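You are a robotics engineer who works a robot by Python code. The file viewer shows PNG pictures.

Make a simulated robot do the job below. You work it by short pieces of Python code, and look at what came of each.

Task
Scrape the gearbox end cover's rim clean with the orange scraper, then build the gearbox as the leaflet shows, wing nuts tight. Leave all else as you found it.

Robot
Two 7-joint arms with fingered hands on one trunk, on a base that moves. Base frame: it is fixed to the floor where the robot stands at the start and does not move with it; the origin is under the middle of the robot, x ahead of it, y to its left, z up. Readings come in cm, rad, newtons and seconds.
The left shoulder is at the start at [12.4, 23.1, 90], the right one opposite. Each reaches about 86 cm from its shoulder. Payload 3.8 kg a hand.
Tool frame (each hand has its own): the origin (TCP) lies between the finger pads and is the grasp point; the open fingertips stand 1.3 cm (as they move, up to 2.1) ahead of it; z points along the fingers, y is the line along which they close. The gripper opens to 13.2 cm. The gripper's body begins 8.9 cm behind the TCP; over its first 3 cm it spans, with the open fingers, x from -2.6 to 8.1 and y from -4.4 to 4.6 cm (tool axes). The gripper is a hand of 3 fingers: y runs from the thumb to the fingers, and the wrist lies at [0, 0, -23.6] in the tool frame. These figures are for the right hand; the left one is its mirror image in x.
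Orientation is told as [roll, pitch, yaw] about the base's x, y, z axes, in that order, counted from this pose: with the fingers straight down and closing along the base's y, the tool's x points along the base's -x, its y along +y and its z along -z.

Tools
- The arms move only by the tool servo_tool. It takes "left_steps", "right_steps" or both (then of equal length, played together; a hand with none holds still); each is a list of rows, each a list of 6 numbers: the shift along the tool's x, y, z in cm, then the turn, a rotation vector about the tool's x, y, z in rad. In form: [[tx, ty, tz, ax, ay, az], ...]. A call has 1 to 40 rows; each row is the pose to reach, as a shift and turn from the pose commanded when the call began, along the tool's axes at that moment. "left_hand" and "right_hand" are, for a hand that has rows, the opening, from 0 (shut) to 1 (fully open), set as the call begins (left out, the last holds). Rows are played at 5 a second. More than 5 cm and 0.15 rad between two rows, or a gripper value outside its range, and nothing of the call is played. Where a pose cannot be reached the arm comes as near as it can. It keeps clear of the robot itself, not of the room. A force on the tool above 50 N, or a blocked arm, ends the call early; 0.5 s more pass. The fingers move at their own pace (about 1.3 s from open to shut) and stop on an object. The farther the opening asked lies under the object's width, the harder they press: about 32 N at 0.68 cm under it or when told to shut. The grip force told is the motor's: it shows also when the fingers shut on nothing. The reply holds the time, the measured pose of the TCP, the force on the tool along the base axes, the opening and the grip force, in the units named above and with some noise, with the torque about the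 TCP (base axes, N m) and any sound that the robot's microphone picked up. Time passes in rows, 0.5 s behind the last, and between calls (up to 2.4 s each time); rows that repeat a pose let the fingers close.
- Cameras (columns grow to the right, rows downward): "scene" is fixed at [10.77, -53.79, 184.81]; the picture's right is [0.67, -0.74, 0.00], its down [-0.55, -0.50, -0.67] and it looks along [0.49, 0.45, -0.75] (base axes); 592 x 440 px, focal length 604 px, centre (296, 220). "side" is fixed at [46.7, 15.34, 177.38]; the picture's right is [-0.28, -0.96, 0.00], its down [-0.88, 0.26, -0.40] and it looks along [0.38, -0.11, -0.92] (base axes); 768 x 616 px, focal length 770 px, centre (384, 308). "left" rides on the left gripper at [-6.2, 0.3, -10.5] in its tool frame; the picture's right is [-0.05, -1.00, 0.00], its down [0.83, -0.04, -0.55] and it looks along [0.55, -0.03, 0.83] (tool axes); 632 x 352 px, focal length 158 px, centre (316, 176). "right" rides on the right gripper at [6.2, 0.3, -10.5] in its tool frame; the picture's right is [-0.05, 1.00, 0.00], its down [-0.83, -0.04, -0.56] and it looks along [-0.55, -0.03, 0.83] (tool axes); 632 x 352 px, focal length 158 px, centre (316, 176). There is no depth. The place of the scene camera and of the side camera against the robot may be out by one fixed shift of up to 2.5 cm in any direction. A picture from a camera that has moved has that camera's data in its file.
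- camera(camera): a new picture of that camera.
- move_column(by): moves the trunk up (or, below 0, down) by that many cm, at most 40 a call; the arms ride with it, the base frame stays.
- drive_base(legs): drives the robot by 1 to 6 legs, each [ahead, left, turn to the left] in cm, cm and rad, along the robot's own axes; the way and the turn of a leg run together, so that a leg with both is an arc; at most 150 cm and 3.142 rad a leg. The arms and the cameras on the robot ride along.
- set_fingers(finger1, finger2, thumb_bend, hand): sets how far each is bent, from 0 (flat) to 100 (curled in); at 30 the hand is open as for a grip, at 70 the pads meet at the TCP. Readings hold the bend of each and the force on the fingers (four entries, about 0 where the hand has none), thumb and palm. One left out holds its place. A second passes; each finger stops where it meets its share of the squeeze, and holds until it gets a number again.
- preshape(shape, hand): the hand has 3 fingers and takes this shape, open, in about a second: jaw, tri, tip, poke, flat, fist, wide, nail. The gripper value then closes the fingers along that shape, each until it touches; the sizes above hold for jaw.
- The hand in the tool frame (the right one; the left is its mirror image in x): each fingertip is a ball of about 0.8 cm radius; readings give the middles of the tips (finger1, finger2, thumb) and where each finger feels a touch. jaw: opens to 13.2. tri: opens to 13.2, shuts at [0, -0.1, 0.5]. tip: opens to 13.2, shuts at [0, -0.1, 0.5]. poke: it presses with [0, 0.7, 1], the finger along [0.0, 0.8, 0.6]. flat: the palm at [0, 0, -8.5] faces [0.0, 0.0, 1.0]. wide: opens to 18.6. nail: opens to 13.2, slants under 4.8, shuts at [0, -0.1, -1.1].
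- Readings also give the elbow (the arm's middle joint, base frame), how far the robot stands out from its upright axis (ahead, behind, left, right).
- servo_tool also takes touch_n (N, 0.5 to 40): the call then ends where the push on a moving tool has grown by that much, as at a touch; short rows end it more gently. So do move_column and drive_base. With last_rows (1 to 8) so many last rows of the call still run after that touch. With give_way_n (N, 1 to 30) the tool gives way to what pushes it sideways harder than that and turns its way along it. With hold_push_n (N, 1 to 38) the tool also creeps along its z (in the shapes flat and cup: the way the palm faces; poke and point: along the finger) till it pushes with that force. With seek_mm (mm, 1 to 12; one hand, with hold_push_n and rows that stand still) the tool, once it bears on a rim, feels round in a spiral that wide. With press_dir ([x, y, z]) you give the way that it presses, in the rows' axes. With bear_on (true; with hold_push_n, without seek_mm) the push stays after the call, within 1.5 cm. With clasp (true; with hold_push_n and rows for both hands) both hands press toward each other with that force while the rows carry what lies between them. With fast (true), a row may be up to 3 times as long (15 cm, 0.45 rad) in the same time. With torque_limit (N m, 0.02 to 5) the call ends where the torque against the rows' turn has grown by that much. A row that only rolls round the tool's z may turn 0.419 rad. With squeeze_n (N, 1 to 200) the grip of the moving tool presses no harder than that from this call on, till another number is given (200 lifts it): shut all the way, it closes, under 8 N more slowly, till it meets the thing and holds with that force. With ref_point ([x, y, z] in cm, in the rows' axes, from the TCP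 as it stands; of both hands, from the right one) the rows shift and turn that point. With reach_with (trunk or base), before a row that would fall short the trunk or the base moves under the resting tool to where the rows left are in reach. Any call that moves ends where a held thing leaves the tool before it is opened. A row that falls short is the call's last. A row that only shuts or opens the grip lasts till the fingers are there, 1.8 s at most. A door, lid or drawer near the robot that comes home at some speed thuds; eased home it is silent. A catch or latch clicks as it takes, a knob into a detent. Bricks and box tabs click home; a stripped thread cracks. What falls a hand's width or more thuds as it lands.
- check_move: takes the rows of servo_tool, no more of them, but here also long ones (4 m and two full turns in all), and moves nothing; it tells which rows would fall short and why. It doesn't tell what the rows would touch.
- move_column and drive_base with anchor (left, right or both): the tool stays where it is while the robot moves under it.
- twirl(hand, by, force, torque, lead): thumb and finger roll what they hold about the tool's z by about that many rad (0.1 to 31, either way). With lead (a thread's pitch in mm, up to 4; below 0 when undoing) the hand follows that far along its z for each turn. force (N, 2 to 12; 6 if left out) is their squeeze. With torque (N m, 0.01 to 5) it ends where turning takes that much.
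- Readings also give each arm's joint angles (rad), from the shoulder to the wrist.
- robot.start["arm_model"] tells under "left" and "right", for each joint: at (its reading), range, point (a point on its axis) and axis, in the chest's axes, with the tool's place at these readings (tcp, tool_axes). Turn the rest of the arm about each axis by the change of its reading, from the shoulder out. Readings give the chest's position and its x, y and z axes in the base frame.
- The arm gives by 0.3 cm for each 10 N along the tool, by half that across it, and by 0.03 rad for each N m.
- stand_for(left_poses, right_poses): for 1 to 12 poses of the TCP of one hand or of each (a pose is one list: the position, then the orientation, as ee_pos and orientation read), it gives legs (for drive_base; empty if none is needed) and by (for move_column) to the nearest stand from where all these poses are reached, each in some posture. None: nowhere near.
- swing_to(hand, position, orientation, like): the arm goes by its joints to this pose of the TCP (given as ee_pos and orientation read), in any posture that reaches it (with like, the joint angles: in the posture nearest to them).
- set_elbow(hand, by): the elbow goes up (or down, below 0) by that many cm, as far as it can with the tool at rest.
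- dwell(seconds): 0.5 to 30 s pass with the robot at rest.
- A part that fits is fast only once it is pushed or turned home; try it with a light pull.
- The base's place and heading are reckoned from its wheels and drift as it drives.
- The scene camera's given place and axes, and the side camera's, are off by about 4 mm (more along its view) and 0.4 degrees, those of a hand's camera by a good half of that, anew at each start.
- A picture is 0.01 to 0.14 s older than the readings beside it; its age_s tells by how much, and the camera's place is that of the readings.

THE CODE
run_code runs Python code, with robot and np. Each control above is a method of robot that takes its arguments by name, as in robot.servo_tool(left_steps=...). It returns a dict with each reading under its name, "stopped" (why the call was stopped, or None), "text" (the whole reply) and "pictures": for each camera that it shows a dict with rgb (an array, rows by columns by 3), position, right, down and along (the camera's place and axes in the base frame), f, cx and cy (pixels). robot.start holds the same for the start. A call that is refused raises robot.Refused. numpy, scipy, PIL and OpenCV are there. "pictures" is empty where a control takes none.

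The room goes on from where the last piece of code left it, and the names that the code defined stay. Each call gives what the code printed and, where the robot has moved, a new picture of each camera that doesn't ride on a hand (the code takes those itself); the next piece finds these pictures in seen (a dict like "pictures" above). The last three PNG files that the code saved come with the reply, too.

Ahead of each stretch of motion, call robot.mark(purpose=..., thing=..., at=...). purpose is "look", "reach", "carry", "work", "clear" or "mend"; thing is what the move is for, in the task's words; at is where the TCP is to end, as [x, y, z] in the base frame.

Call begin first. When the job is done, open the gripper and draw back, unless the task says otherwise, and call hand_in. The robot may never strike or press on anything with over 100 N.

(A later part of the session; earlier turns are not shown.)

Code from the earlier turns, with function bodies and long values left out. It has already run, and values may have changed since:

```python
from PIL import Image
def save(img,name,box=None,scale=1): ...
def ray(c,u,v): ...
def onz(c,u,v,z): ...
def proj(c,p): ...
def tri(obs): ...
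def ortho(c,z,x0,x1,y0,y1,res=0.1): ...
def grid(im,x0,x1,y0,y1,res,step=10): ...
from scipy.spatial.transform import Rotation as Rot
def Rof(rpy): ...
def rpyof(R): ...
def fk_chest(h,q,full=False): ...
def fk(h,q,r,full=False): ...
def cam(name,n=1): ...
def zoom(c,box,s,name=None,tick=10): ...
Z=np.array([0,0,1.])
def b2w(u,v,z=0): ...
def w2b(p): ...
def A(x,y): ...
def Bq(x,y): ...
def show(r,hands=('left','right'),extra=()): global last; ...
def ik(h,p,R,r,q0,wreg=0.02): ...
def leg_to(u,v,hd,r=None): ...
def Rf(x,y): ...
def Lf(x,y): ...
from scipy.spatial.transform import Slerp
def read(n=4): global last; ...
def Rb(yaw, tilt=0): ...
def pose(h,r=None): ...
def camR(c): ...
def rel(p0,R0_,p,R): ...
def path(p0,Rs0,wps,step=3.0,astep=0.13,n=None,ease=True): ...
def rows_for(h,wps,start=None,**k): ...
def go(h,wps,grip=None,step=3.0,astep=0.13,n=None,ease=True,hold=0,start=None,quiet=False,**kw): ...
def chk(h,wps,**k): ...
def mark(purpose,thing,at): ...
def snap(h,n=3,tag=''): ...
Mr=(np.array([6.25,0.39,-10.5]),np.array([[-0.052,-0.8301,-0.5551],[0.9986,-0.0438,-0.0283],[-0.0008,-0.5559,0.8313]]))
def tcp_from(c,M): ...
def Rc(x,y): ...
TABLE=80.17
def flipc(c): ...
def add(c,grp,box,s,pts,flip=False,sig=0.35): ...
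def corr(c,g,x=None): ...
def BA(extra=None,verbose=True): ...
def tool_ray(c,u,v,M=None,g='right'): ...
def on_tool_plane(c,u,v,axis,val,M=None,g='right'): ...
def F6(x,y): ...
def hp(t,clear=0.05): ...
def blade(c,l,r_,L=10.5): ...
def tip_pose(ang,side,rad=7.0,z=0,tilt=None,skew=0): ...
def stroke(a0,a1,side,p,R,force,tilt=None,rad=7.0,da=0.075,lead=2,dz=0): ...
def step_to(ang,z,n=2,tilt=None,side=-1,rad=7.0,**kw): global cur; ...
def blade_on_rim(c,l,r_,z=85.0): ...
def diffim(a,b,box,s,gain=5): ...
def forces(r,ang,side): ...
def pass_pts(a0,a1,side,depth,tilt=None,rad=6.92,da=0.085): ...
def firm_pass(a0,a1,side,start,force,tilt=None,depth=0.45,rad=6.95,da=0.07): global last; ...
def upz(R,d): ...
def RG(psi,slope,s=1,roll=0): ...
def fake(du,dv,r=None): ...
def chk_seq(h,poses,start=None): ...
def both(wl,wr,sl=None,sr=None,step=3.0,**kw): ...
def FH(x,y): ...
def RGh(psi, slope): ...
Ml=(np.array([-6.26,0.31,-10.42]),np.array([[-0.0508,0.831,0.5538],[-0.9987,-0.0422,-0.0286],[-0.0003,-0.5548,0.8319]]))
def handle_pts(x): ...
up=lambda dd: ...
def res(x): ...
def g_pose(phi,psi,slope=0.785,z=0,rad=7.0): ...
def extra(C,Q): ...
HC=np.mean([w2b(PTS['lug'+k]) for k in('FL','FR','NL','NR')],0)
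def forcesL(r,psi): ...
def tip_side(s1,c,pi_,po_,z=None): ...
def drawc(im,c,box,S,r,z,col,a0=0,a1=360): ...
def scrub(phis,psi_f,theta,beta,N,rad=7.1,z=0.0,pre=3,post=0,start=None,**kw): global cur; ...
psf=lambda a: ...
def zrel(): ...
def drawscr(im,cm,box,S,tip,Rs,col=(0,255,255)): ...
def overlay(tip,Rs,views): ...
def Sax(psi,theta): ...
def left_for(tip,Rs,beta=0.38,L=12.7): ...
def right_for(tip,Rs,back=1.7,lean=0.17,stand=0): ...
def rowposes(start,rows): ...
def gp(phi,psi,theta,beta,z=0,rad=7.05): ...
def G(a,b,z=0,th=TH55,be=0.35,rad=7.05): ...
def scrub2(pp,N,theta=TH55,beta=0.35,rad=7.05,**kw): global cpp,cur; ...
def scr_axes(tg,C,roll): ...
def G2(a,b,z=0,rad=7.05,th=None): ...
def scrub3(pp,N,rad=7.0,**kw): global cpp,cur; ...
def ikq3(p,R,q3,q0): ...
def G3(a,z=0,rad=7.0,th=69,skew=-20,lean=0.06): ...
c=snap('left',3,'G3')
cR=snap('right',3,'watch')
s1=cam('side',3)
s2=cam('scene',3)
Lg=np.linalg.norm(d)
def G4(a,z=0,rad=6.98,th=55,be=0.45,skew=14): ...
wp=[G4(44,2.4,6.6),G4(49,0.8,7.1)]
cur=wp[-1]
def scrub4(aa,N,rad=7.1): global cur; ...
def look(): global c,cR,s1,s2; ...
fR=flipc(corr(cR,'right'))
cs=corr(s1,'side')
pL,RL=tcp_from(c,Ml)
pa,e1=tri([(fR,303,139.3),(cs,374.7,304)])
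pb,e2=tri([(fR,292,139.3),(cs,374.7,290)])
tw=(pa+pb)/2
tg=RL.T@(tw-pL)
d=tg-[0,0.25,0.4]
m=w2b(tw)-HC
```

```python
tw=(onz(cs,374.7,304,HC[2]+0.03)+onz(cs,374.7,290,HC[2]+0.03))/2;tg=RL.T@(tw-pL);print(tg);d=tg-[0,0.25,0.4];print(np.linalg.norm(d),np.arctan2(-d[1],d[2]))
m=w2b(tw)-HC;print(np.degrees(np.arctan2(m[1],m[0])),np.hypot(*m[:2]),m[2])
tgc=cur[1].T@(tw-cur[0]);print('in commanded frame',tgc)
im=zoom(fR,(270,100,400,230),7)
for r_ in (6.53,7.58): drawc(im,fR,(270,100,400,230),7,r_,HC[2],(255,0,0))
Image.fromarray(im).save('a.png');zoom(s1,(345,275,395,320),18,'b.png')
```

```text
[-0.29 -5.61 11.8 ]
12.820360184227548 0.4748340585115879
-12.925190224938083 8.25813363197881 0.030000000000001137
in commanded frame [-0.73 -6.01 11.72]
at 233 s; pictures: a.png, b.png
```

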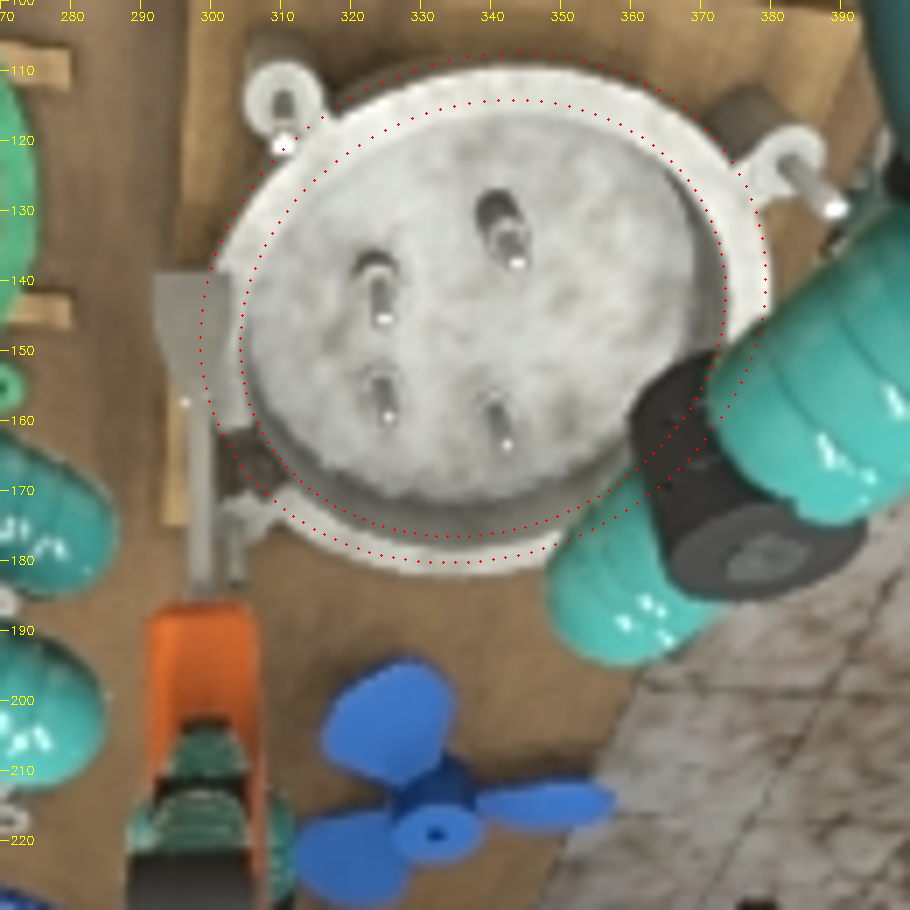

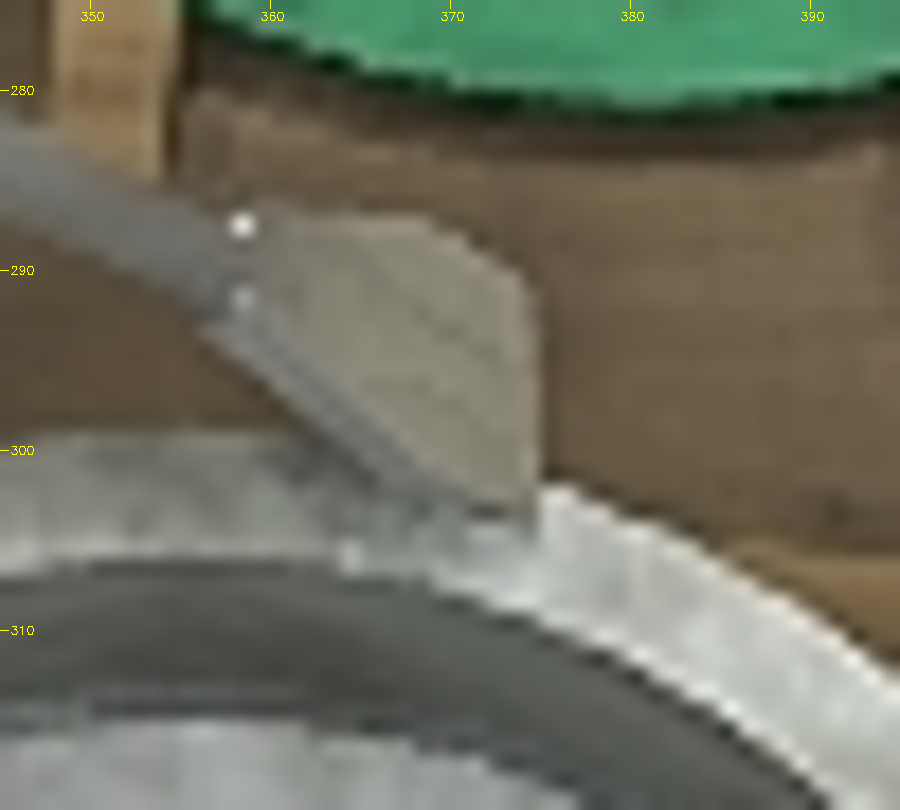

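```python
TG4=np.array([-0.3,-5.7,11.8])
def G4(a,z=0,rad=6.85,skew=4):
    R=RG(np.radians(a-90+skew),np.radians(56)+0.47,1)
    return b2w(HC[0]+rad*np.cos(np.radians(a)),HC[1]+rad*np.sin(np.radians(a)),HC[2]+z)-R@TG4,R
st=(cur[0]-Z*0.39,cur[1])
wp=[(st[0]+Z*1.6,st[1]),G4(10,1.4,7.0,10),G4(35,1.3,6.6),G4(49,0.9,6.8),G4(50,0.1,6.85)]
mark('reach','gearbox rim',wp[-1][0])
r=go('left',wp,start=st,step=2.5);cur=wp[-1];forcesL(r,np.radians(-36))
r=scrub4([50]*6+[48,44,38,32,26,20,15],15.5,rad=6.85)
look()
```

```text
t 235.8 stopped: None
left pos [83.46 19.67 96.16] rpy [-0.146 -0.002  0.574] F [-2.5, 2.5, 11.2] T [-0.41, -0.27, -0.02] open 2.21 grip 32.2 q [ 2.01  0.85 -1.31  1.99 -1.49  1.45  0.96]
  | left_bend: [63.0, 64.0, 64.0]
  | left_finger forces: [17.6, 17.7, 0.0, 0.1, 38.9, 0.0]
  | left_fingertips: [[-1.16, 1.84, 0.49], [1.28, 1.82, 0.51], [-0.03, -1.55, 0.2]]
  | left joints allow a turn about the tool's z of: [3.84, -2.094]
  bench [70.79 48.39 96.16] rows 10
t 235.8 Fn 12.1 Ffwd -3.5 Fleft -0.7 Tpitch -0.491 None [[-1.16, 1.84, 0.49], [1.28, 1.82, 0.51], [-0.03, -1.55, 0.2]] [17.6, 17.7, 0.0, 0.1, 38.9, 0.0] [[-1.18, 1.48, 0.24], [1.11, 1.44, 0.29], [-0.03, -1.03, 0.39]] [] [ 2.01  0.85 -1.31  1.99 -1.49  1.45  0.96]
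t 238.9 stopped: None
left pos [88.43 17.14 96.1 ] rpy [-0.14  -0.007 -0.034] F [0.5, 3.8, 14.6] T [-0.55, -0.04, 0.0] open 2.38 grip 31.8 q [ 1.95  0.8  -1.27  1.73 -1.45  1.46  0.13]
  | left joints allow a turn about the tool's z of: [3.142, -2.967]
t 238.9 Fn 15.5 Ffwd -3.7 Fleft 1.0 Tpitch -0.550 None [[-1.26, 1.96, 0.49], [1.2, 2.0, 0.44], [-0.01, -1.19, 0.1]] [15.8, 21.0, 0.0, 0.1, 41.2, 0.1] [[-1.2, 1.55, 0.4], [1.06, 1.67, 0.23], [0.02, -0.71, 0.08]] [] [ 1.95  0.8  -1.27  1.73 -1.45  1.46  0.13]
bench [76.33 47.82 96.1 ] plan [76.29 47.72 96.09]
at 239 s; pictures: scene, side, a.png, b.png, c.png
```

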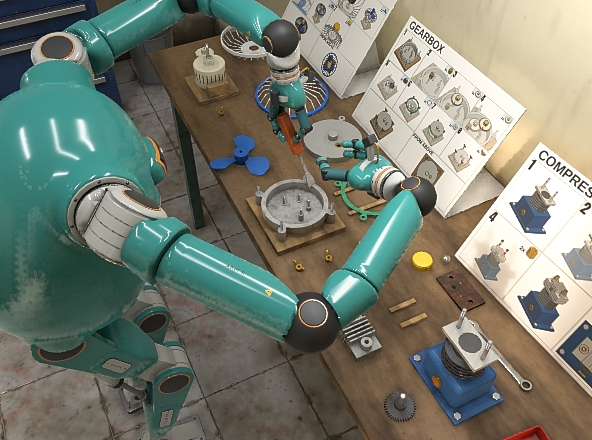

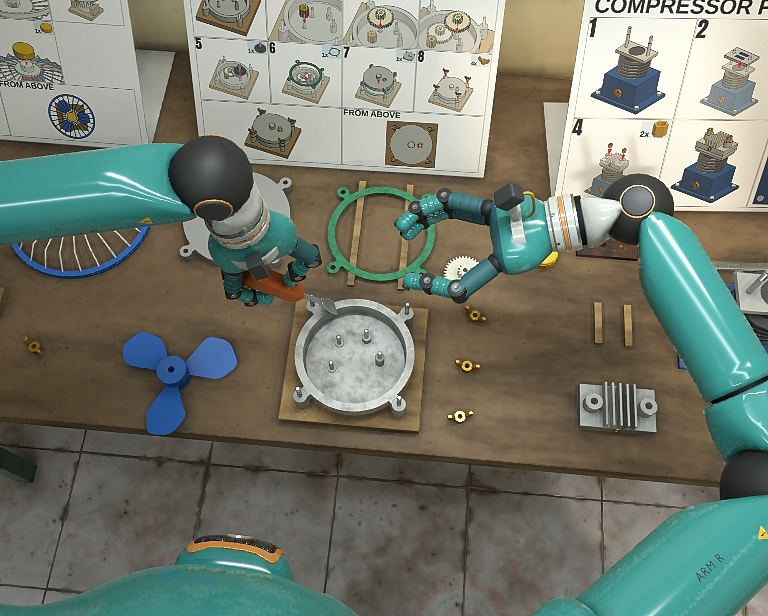

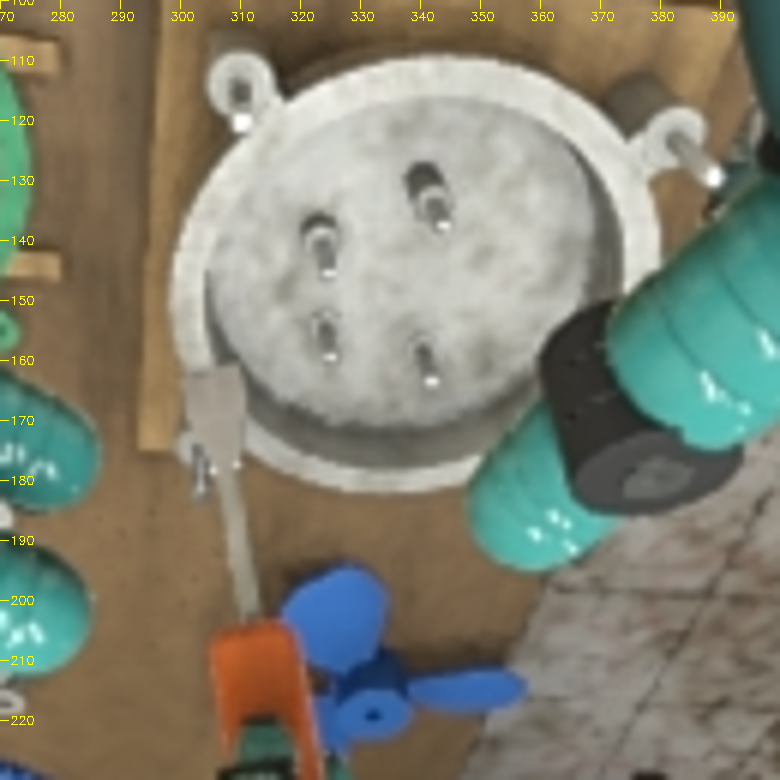

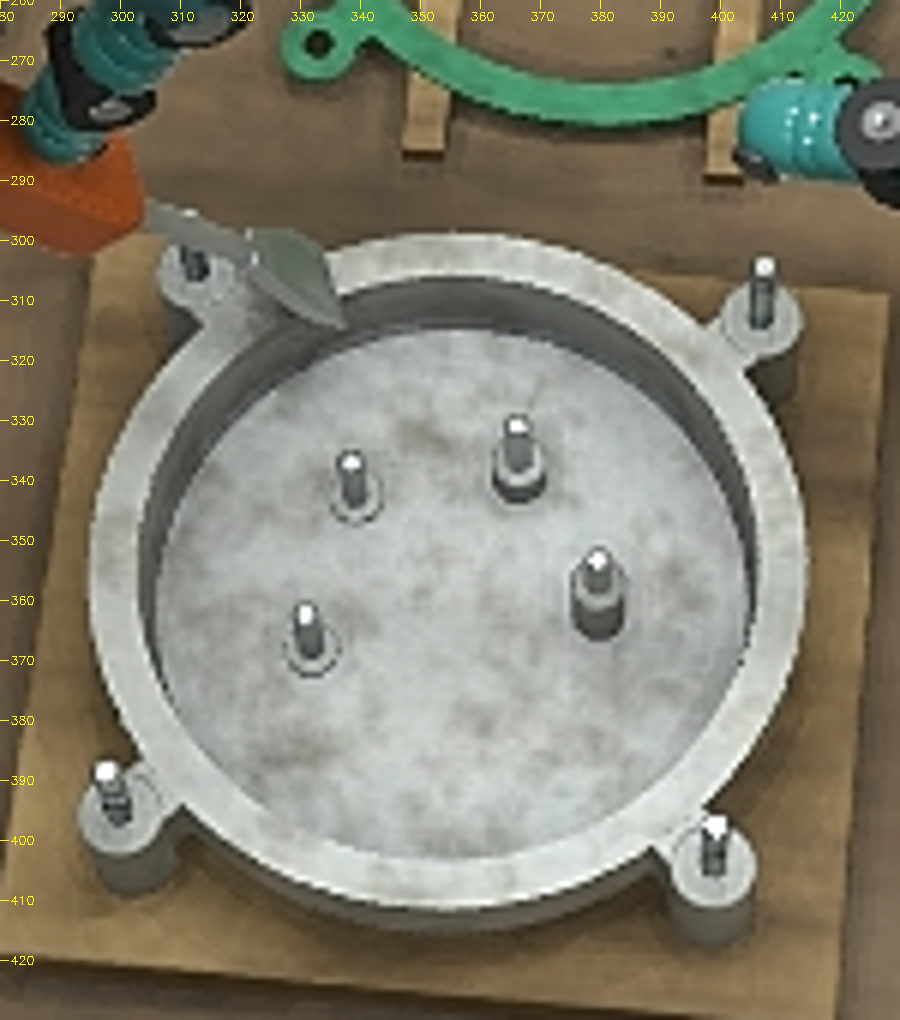

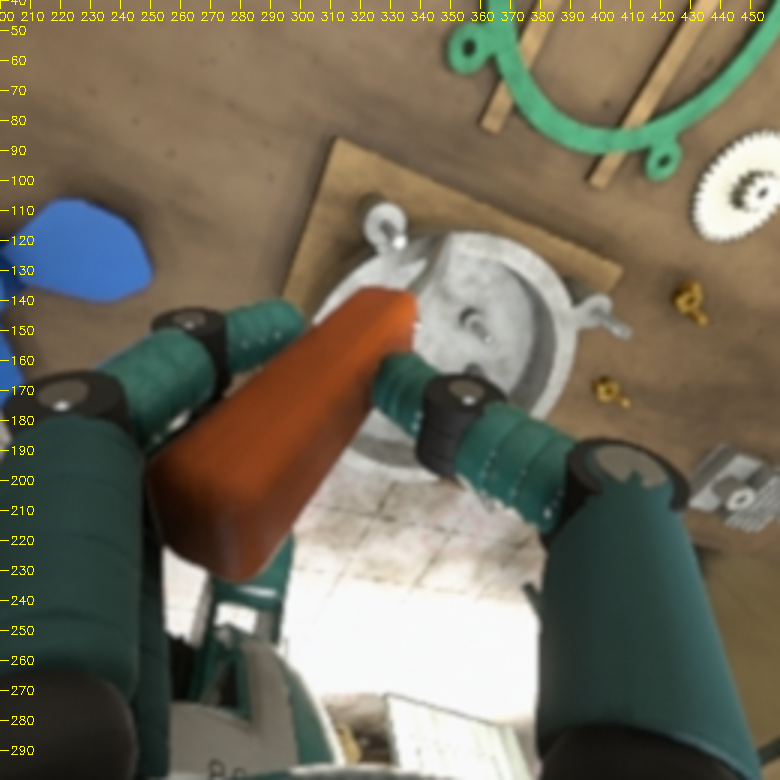

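```python
cs=corr(s1,'side');pL,RL=tcp_from(c,Ml)
tw=(onz(cs,338,315,HC[2]+0.03)+onz(cs,333.3,301.7,HC[2]+0.03))/2;TG=RL.T@(tw-pL);print(TG)
TG=TG+[0,0.2,0.1];C0=np.array([0,0.4,0.35]);SL=scr_axes(TG,C0,0)
Rs_=Sax(np.radians(-80),np.radians(56));tip_=b2w(HC[0]+4.8,HC[1]+1.5,HC[2]+3.6)
RL1=Rs_@SL.T;pL1=tip_-RL1@TG
pre=right_for(tip_,Rs_,stand=7,lean=0.2)
st=(cur[0]-Z*0.45,cur[1])
k=both([(st[0]+Z*2.2,st[1]),(pL1,RL1)],[pre],sl=st,step=2.5)
print(len(k['left_steps']),robot.check_move(**k)['text'])
mark('carry','orange scraper',pre[0])
r=robot.servo_tool(**k);show(r,extra=('left_fingertips','left_finger forces'))
c=snap('left',3,'pb pre');cR=snap('right',3,'pb pre');s1=cam('side',3);s2=cam('scene',3)
pL,RL=tcp_from(c,Ml);tip=pL+RL@TG;Rs=RL@SL
fR=flipc(corr(cR,'right'));cs=corr(s1,'side')
o=overlay(tip,Rs,[(corr(c,'left'),(200,80,440,300),4),(fR,(246,110,386,300),5),(cs,(260,230,430,430),6)])
for im,n in zip(o,'abc'): Image.fromarray(im).save(n+'.png')
```

```text
[-0.04 -4.18 11.75]
5 every row is in reach
left fingertips at the last pose, as now bent (base frame): [[89.5, 18.3, 97.9], [87.1, 18.8, 97.9], [87.7, 15.6, 99.1]]
right fingertips at the last pose, as now bent (base frame): [[89.9, 9.5, 100.9], [89.8, 8.6, 98.7], [83.4, 10.1, 99.9]]
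t 240.3 stopped: None
left pos [87.93 16.82 98.96] rpy [-0.233 -0.001 -0.196] F [-0.3, -0.3, -0.1] T [-0.04, 0.01, 0.01] open 2.21 grip 32.3 q [ 1.94  0.85 -1.2   1.75 -1.4   1.44 -0.05]
right pos [86.5   9.09 99.96] rpy [-0.001  1.185 -1.766] F [-0.3, 0.3, 0.5] T [-0.04, -0.02, 0.03] open 4.65 grip 0.0 q [ 1.24  1.09 -0.71  1.64  2.39 -1.14  0.38]
  | left_finger forces: [13.8, 13.9, 0.1, 0.0, 27.3, 0.1]
  | left_fingertips: [[-1.22, 1.96, 0.49], [1.25, 1.78, 0.45], [0.01, -1.34, 0.24]]
  | left joints allow a turn about the tool's z of: [2.967, -3.142]
  | right joints allow a turn about the tool's z of: [2.967, -3.665]
at 240 s; pictures: scene, side, a.png, b.png, c.png
```

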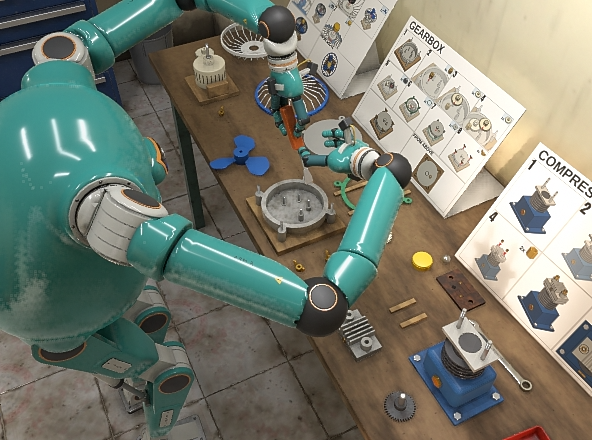

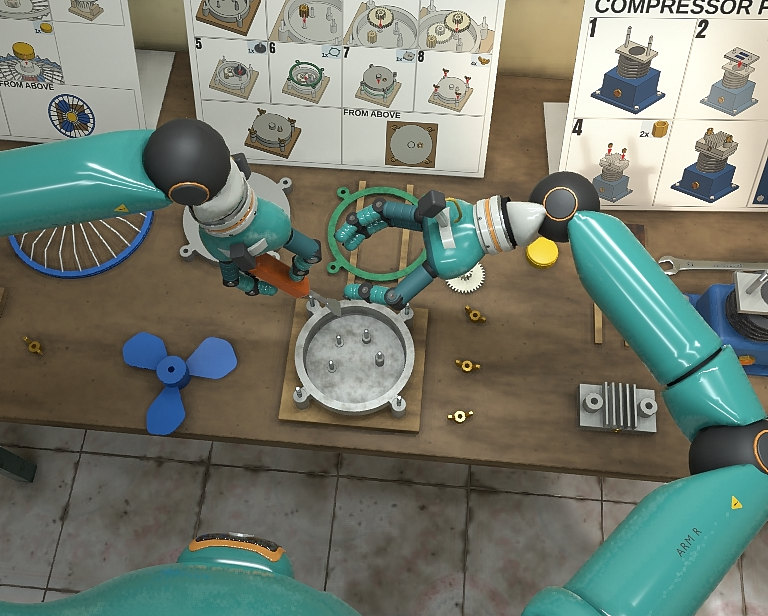

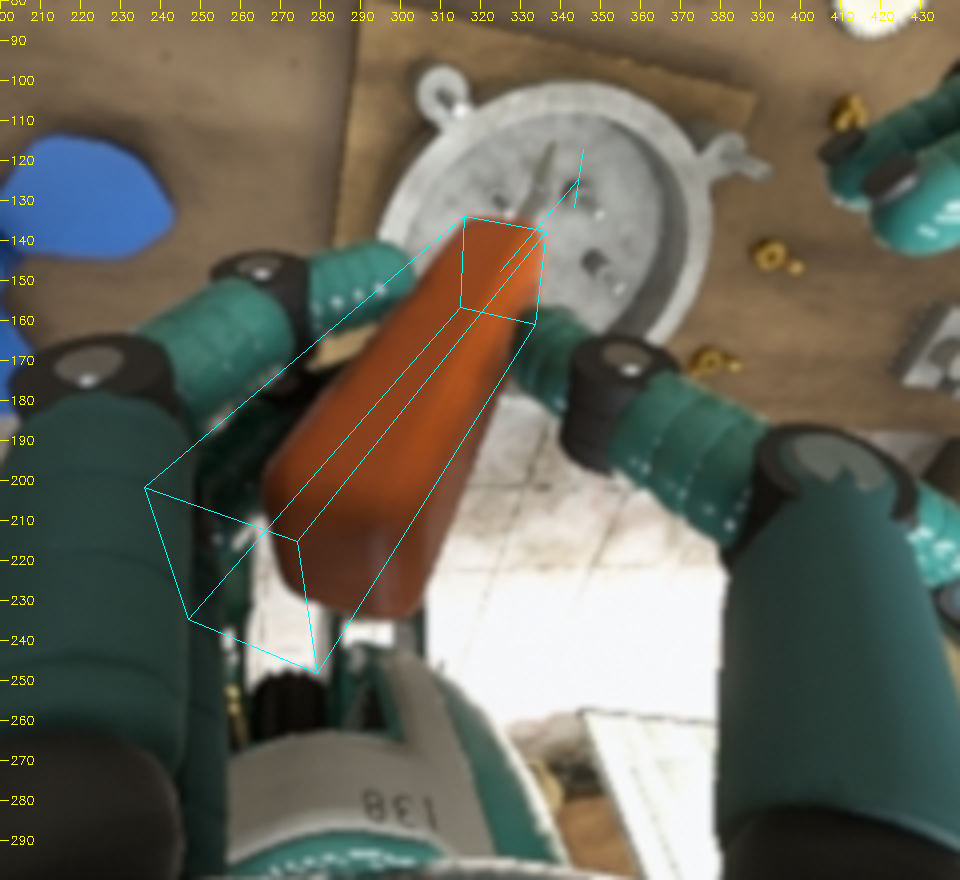

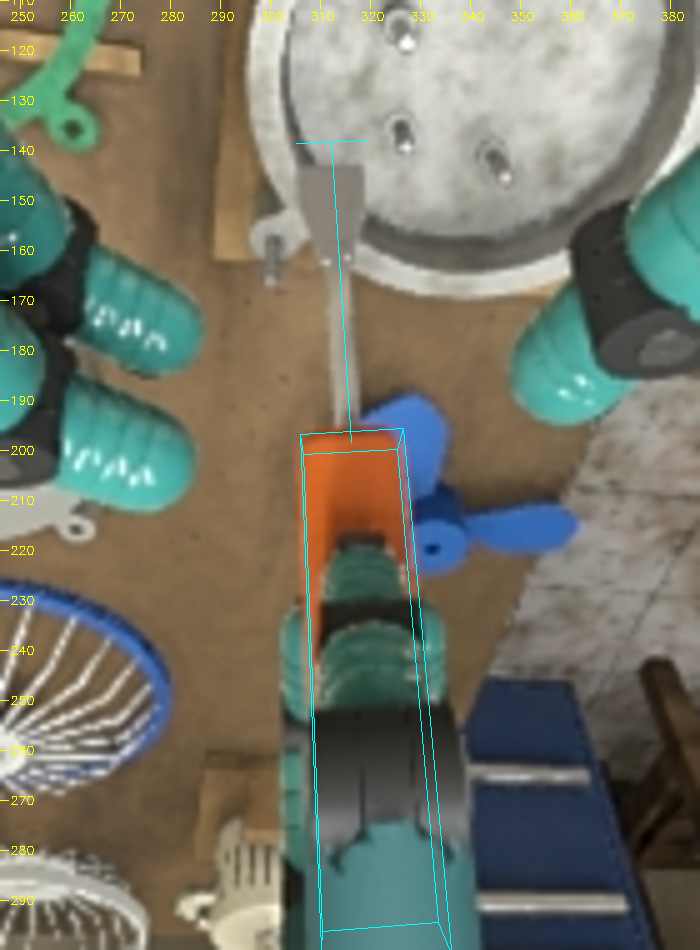

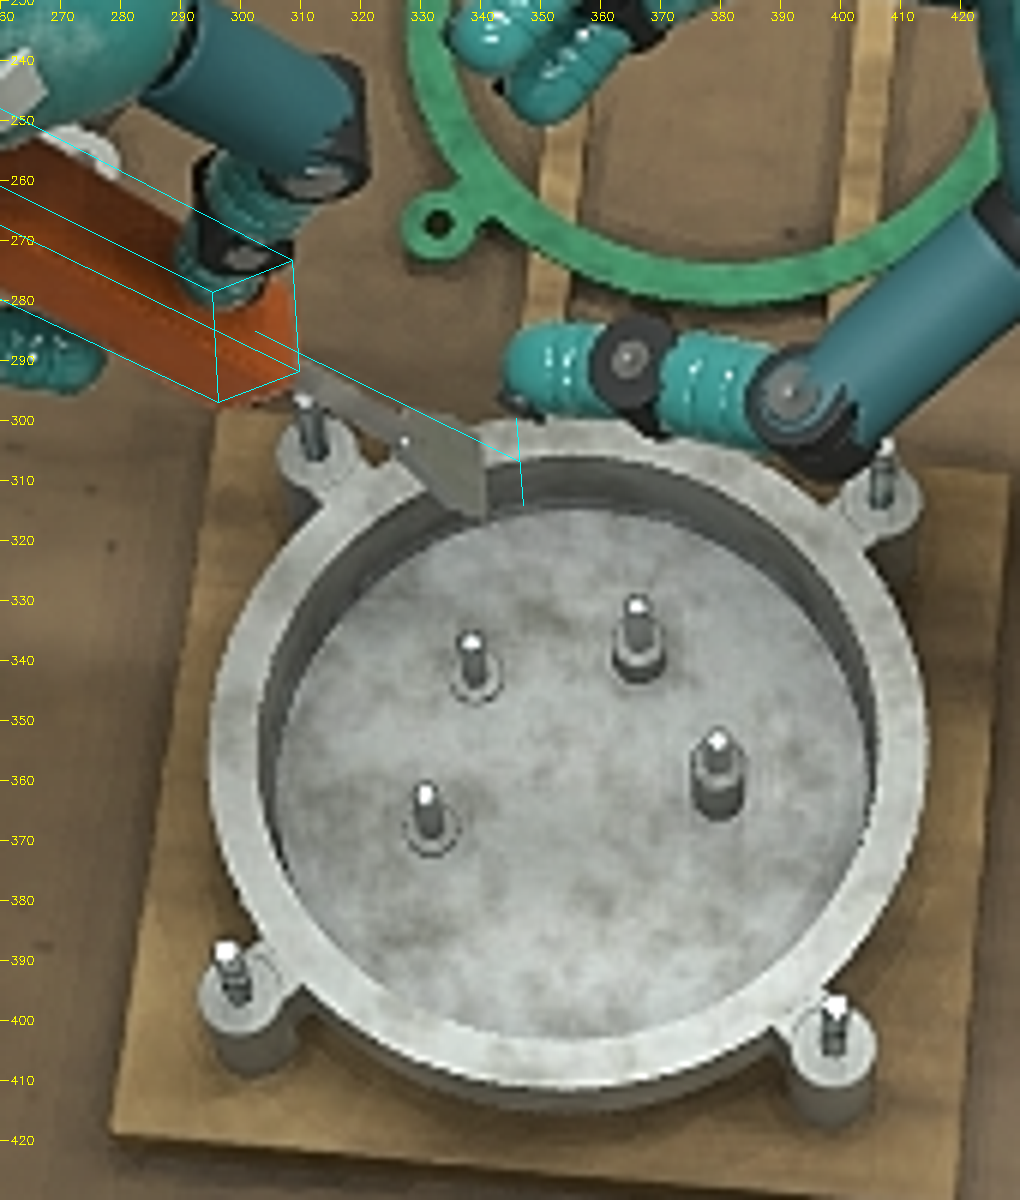

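```python
TG=np.array([-0.02,-2.9,12.1]);C0=np.array([0,0.25,0.35]);SL=scr_axes(TG,C0,0);tip=pL+RL@TG;Rs=RL@SL
o=overlay(tip,Rs,[(corr(c,'left'),(200,80,440,300),4)]);Image.fromarray(o[0]).save('a.png')
gr=right_for(tip,Rs,back=1.75,lean=0.17)
pR,RR=tcp_from(cR,Mr)
rows=rows_for('right',[gr],start=(pR,RR),step=2.2);print(np.round(rows[-1],2))
mark('reach','orange scraper',gr[0])
r=robot.servo_tool(right_steps=rows);show(r,extra=('fingertips',))
cR=snap('right',2,'pb at');fR=flipc(corr(cR,'right'))
o=overlay(tip,Rs,[(fR,(236,70,396,300),4)]);Image.fromarray(o[0]).save('b.png')
```

```text
[-0.22  0.06  7.2  -0.    0.06 -0.  ]
t 242.0 stopped: None
left pos [87.95 16.83 98.95] rpy [-0.231 -0.001 -0.196] F [0.4, 0.9, 0.0] T [0.01, -0.05, 0.0] open 2.2 grip 32.3 q [ 1.94  0.85 -1.2   1.75 -1.4   1.44 -0.05]
right pos [87.74 15.58 97.16] rpy [ 0.008  1.247 -1.758] F [0.4, 0.2, 0.0] T [0.0, 0.02, -0.01] open 4.65 grip 0.0 q [ 1.22  0.96 -0.77  1.68  2.32 -0.99  0.39]
  | left_fingertips: [[-1.22, 1.96, 0.49], [1.15, 1.93, 0.46], [0.01, -1.34, 0.24]]
  | right_fingertips: [[1.22, 3.23, 0.64], [-1.24, 3.26, 0.55], [0.11, -3.3, 0.42]]
  | right joints allow a turn about the tool's z of: [2.967, -3.665]
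at 242 s; pictures: scene, side, a.png, b.png
```

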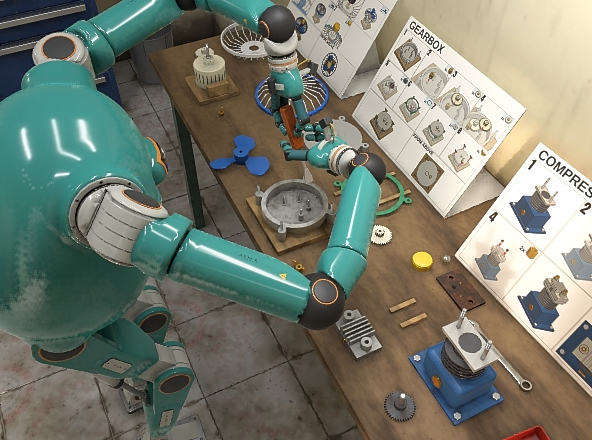

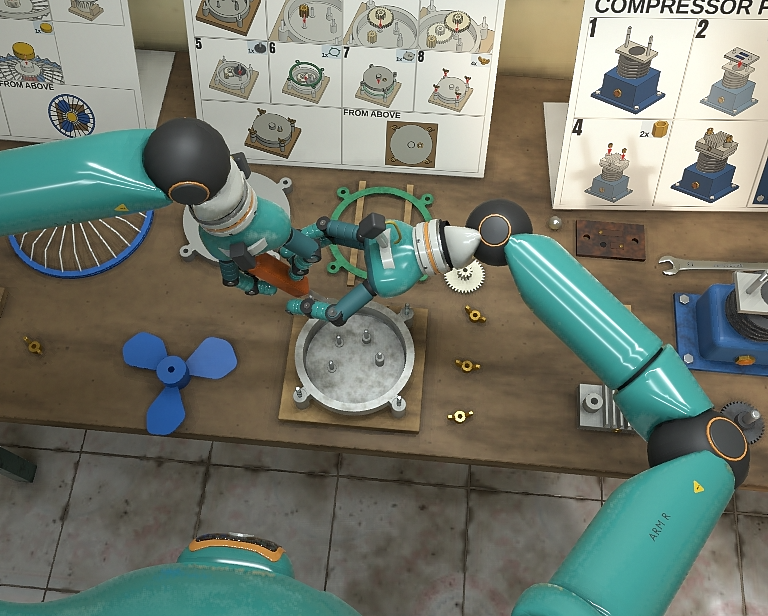

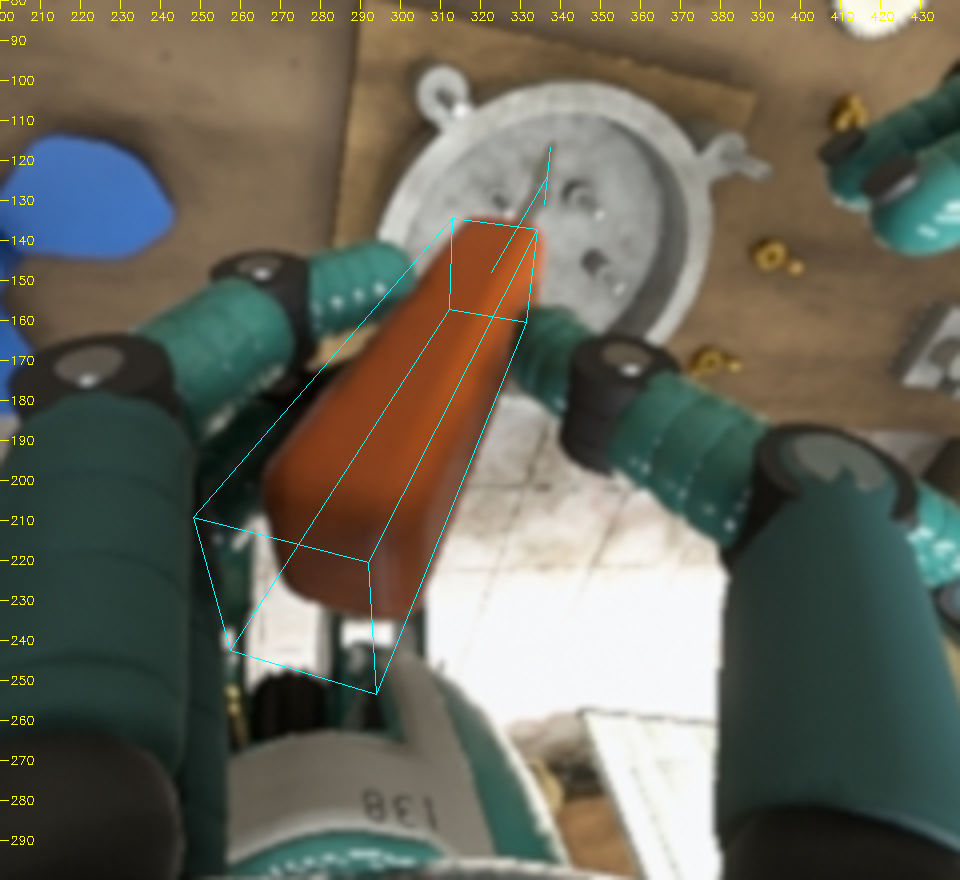

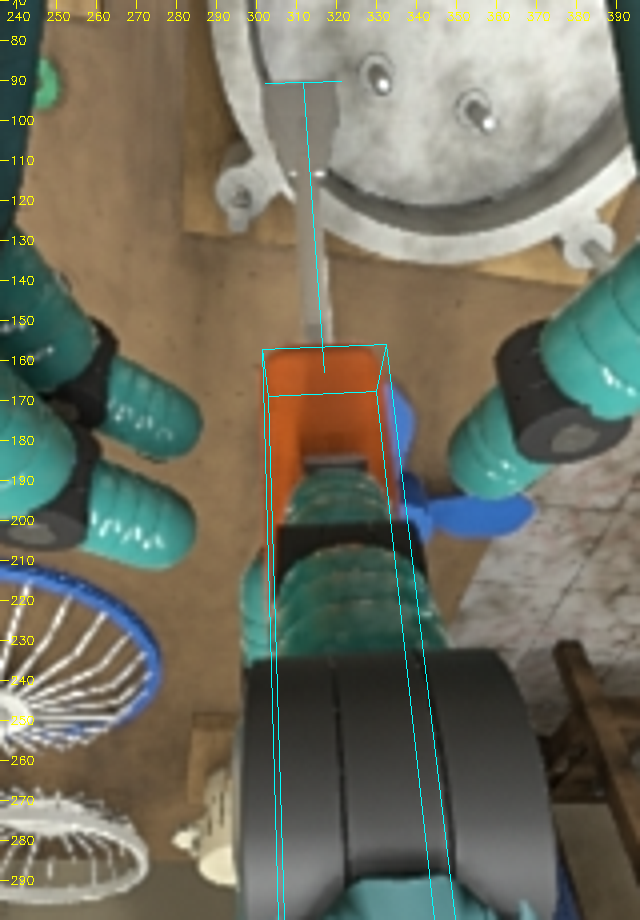

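```python
r=robot.servo_tool(right_steps=[[0]*6]*3,right_hand=0.125);show(r,('right',),extra=('right_fingertips','right_finger forces'))
cR=snap('right',2,'pb closed');pR,RR=tcp_from(cR,Mr)
SR=RR.T@Rs;TR=RR.T@(tip-pR);TR[1]=0;print(SR.round(2),TR)
Rs_d=Sax(np.radians(14.5),0.0);tip_d=b2w(83.7,18.7,TABLE+0.95)
Rd=Rs_d@SR.T;pd=tip_d-Rd@TR;print(w2b(pd),w2b(Rd[:,2]))
wl=[(pL-Rs[:,2]*4.5,RL),(pL-Rs[:,2]*8.5+b2w(0,1.5,0),RL),(b2w(68,64,102),RG(0,np.pi/2,1))]
Rm=Slerp([0,1],Rot.from_matrix([RR,Rd]))
wr=[(pR+Z*0.5-RR[:,2]*3,RR),(b2w(76,27,96),Rm(0.55).as_matrix()),(pd+Z*7,Rd),(pd+Z*1.2,Rd)]
rl=rows_for('left',wl,start=(pL,RL),step=3.2);rr=rows_for('right',wr,start=(pR,RR),step=3.2)
rl=[[0]*6]+rl;rr=[[0]*6]*5+rr;n=max(len(rl),len(rr));rl+=[rl[-1]]*(n-len(rl));rr+=[rr[-1]]*(n-len(rr));print(n)
print(robot.check_move(left_steps=rl,right_steps=rr)['text'])
for (p,R),(p2,R2) in zip(rowposes((pL,RL),rl),rowposes((pR,RR),rr)): print(w2b(p).round(1),w2b(p2).round(1),'tip',w2b(p2+R2@TR).round(1),'butt',w2b(p2+R2@(TR-18.3*SR[:,2])).round(1))
```

```text
t 243.3 stopped: None
right pos [87.71 15.61 97.14] rpy [ 0.008  1.247 -1.758] F [-0.6, 3.0, -0.2] T [0.0, 0.01, -0.02] open 2.27 grip 29.5 q [ 1.22  0.96 -0.77  1.68  2.32 -0.99  0.39]
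  | right_finger forces: [13.1, 12.9, 0.1, 0.0, 27.3, 0.1]
  | right_fingertips: [[1.25, 1.82, 0.43], [-1.2, 1.83, 0.47], [-0.06, -1.78, 0.3]]
  | right joints allow a turn about the tool's z of: [2.967, -3.665]
[[-0.   -0.17 -0.99]
 [-1.    0.    0.  ]
 [ 0.    0.99 -0.17]] [-10.34   0.    -1.33]
[73.61 16.1  81.55] [-0.16 -0.04 -0.99]
25
every row is in reach
left fingertips at the last pose, as now bent (base frame): [[85.2, 37.1, 101.6], [84.3, 34.9, 101.6], [87.8, 34.8, 102.0]]
right fingertips at the last pose, as now bent (base frame): [[73.7, -9.7, 82.6], [76.1, -10.0, 82.1], [74.5, -13.4, 82.5]]
[76.  47.2 98.8] [76.1 46.2 97. ] tip [76.9 41.7 87.7] butt [ 75.4  50.2 103.8]
[75.9 47.7 99.8] [76.1 46.2 97. ] tip [76.9 41.7 87.7] butt [ 75.4  50.2 103.8]
[ 75.7  48.8 101.9] [76.1 46.2 97. ] tip [76.9 41.7 87.7] butt [ 75.4  50.2 103.8]
[ 75.5  50.7 104.6] [76.1 46.2 97. ] tip [76.9 41.7 87.7] butt [ 75.4  50.2 103.8]
[ 75.2  52.8 106.3] [76.1 46.2 97. ] tip [76.9 41.7 87.7] butt [ 75.4  50.2 103.8]
[ 74.7  54.3 106.3] [76.3 45.2 97.7] tip [77.1 40.7 88.3] butt [ 75.6  49.3 104.4]
[ 74.1  55.8 106.2] [76.6 43.3 98.5] tip [77.5 38.8 89.1] butt [ 75.8  47.3 105.2]
[ 73.5  57.2 106.2] [76.8 41.  98.4] tip [78.7 36.2 89.4] butt [ 75.2  45.2 104.9]
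[ 72.9  58.5 106.1] [76.9 38.9 98.3] tip [79.9 33.9 89.6] butt [ 74.5  43.2 104.5]
[ 72.3  59.7 105.9] [76.9 36.8 98.1] tip [80.9 31.9 89.8] butt [ 73.6  41.1 103.9]
[ 71.7  60.9 105.6] [76.8 34.8 97.8] tip [81.8 30.  90. ] butt [ 72.8  39.  103.2]
[ 71.   61.8 105.2] [76.7 33.  97.4] tip [82.6 28.3 90.3] butt [ 71.9  36.9 102.3]
[ 70.3  62.7 104.7] [76.5 31.1 97.1] tip [83.3 26.8 90.5] butt [ 71.1  34.8 101.5]
[ 69.6  63.3 104. ] [76.3 29.3 96.6] tip [83.9 25.5 90.7] butt [ 70.3  32.6 100.5]
[ 68.9  63.8 103.1] [76.1 27.6 96.2] tip [84.4 24.2 90.9] butt [69.5 30.4 99.5]
[ 68.3  64.  102.4] [75.8 25.8 95.6] tip [84.8 23.1 91.1] butt [68.8 28.1 98.4]
[ 68.  64. 102.] [75.4 23.7 95. ] tip [84.9 21.7 91.1] butt [68.1 25.5 97.2]
[ 68.  64. 102.] [75.  21.6 94.1] tip [84.9 20.4 91. ] butt [67.3 22.7 95.8]
[ 68.  64. 102.] [74.5 19.6 93.1] tip [84.6 19.3 90.7] butt [66.7 20.  94.2]
[ 68.  64. 102.] [74.1 17.9 91.9] tip [84.3 18.4 90.2] butt [66.2 17.6 92.5]
[ 68.  64. 102.] [73.8 16.7 90.5] tip [84.  18.1 89.4] butt [65.9 15.6 90.6]
[ 68.  64. 102.] [73.6 16.1 88.9] tip [83.7 18.5 88.4] butt [65.9 14.3 88.6]
[ 68.  64. 102.] [73.6 16.1 86.5] tip [83.7 18.7 86.1] butt [66.  14.1 86.1]
[ 68.  64. 102.] [73.6 16.1 84. ] tip [83.7 18.7 83.6] butt [66.  14.1 83.6]
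[ 68.  64. 102.] [73.6 16.1 82.8] tip [83.7 18.7 82.3] butt [66.  14.1 82.3]
at 243 s; pictures: scene, side
```

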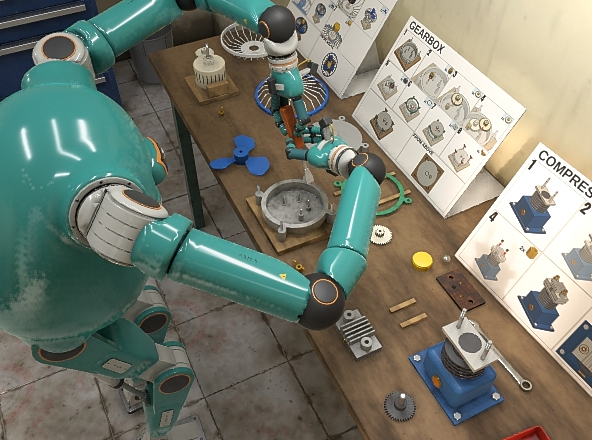

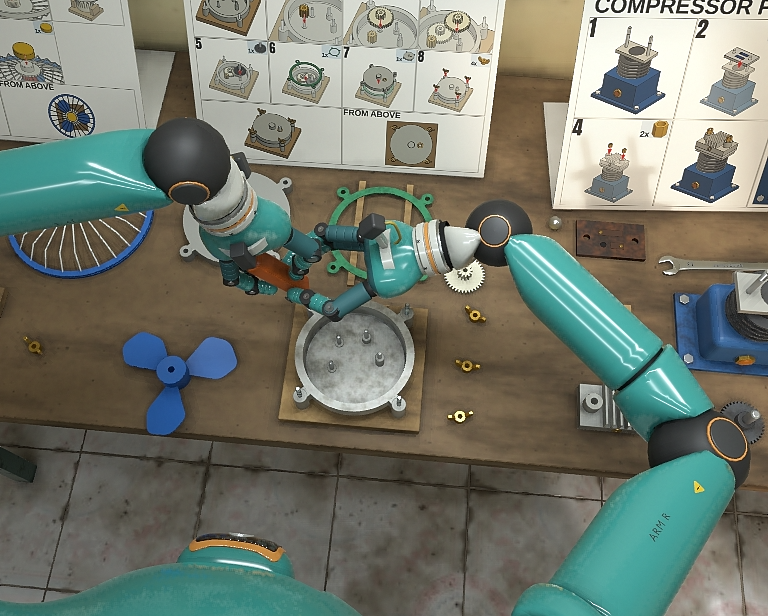

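```python
mark('carry','orange scraper',pd)
r=robot.servo_tool(left_steps=rl,right_steps=rr,left_hand=0.38);show(r,extra=('right_fingertips','right_finger forces'))
cR=snap('right',2,'pb over');c=snap('left',3,'left watch');s1=cam('side',2);s2=cam('scene',2)
pR,RR=tcp_from(cR,Mr);fR=flipc(corr(cR,'right'))
o=overlay(pR+RR@TR,RR@SR,[(fR,(176,50,456,352),3),(corr(s2,'scene'),(290,220,440,340),7)])
for im,n in zip(o,'ab'): Image.fromarray(im).save(n+'.png')
Image.fromarray(c['rgb']).resize((1264,704),Image.BICUBIC).save('c.png')
```

```text
t 249.5 stopped: None
left pos [ 86.66  35.21 102.12] rpy [-0.001  0.     1.204] F [-0.5, -0.3, -0.1] T [0.03, -0.03, 0.01] open 5.03 grip 0.0 q [ 2.06  1.3  -1.29  2.13 -1.2   1.59  1.29]
right pos [ 74.66 -11.8   82.73] rpy [-0.006  0.168 -0.116] F [0.0, 0.9, -0.5] T [0.04, -0.01, -0.01] open 2.29 grip 29.7 q [ 1.34  1.29 -1.04  1.78  1.55 -1.6  -1.03]
  | right_finger forces: [13.0, 13.5, 0.0, 0.0, 26.5, 0.1]
  | right_fingertips: [[1.16, 1.77, 0.54], [-1.2, 1.83, 0.47], [-0.06, -1.78, 0.3]]
  | left joints allow a turn about the tool's z of: [4.363, -1.745]
  | right joints allow a turn about the tool's z of: [4.014, -1.92]
at 250 s; pictures: scene, side, a.png, b.png, c.png
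```

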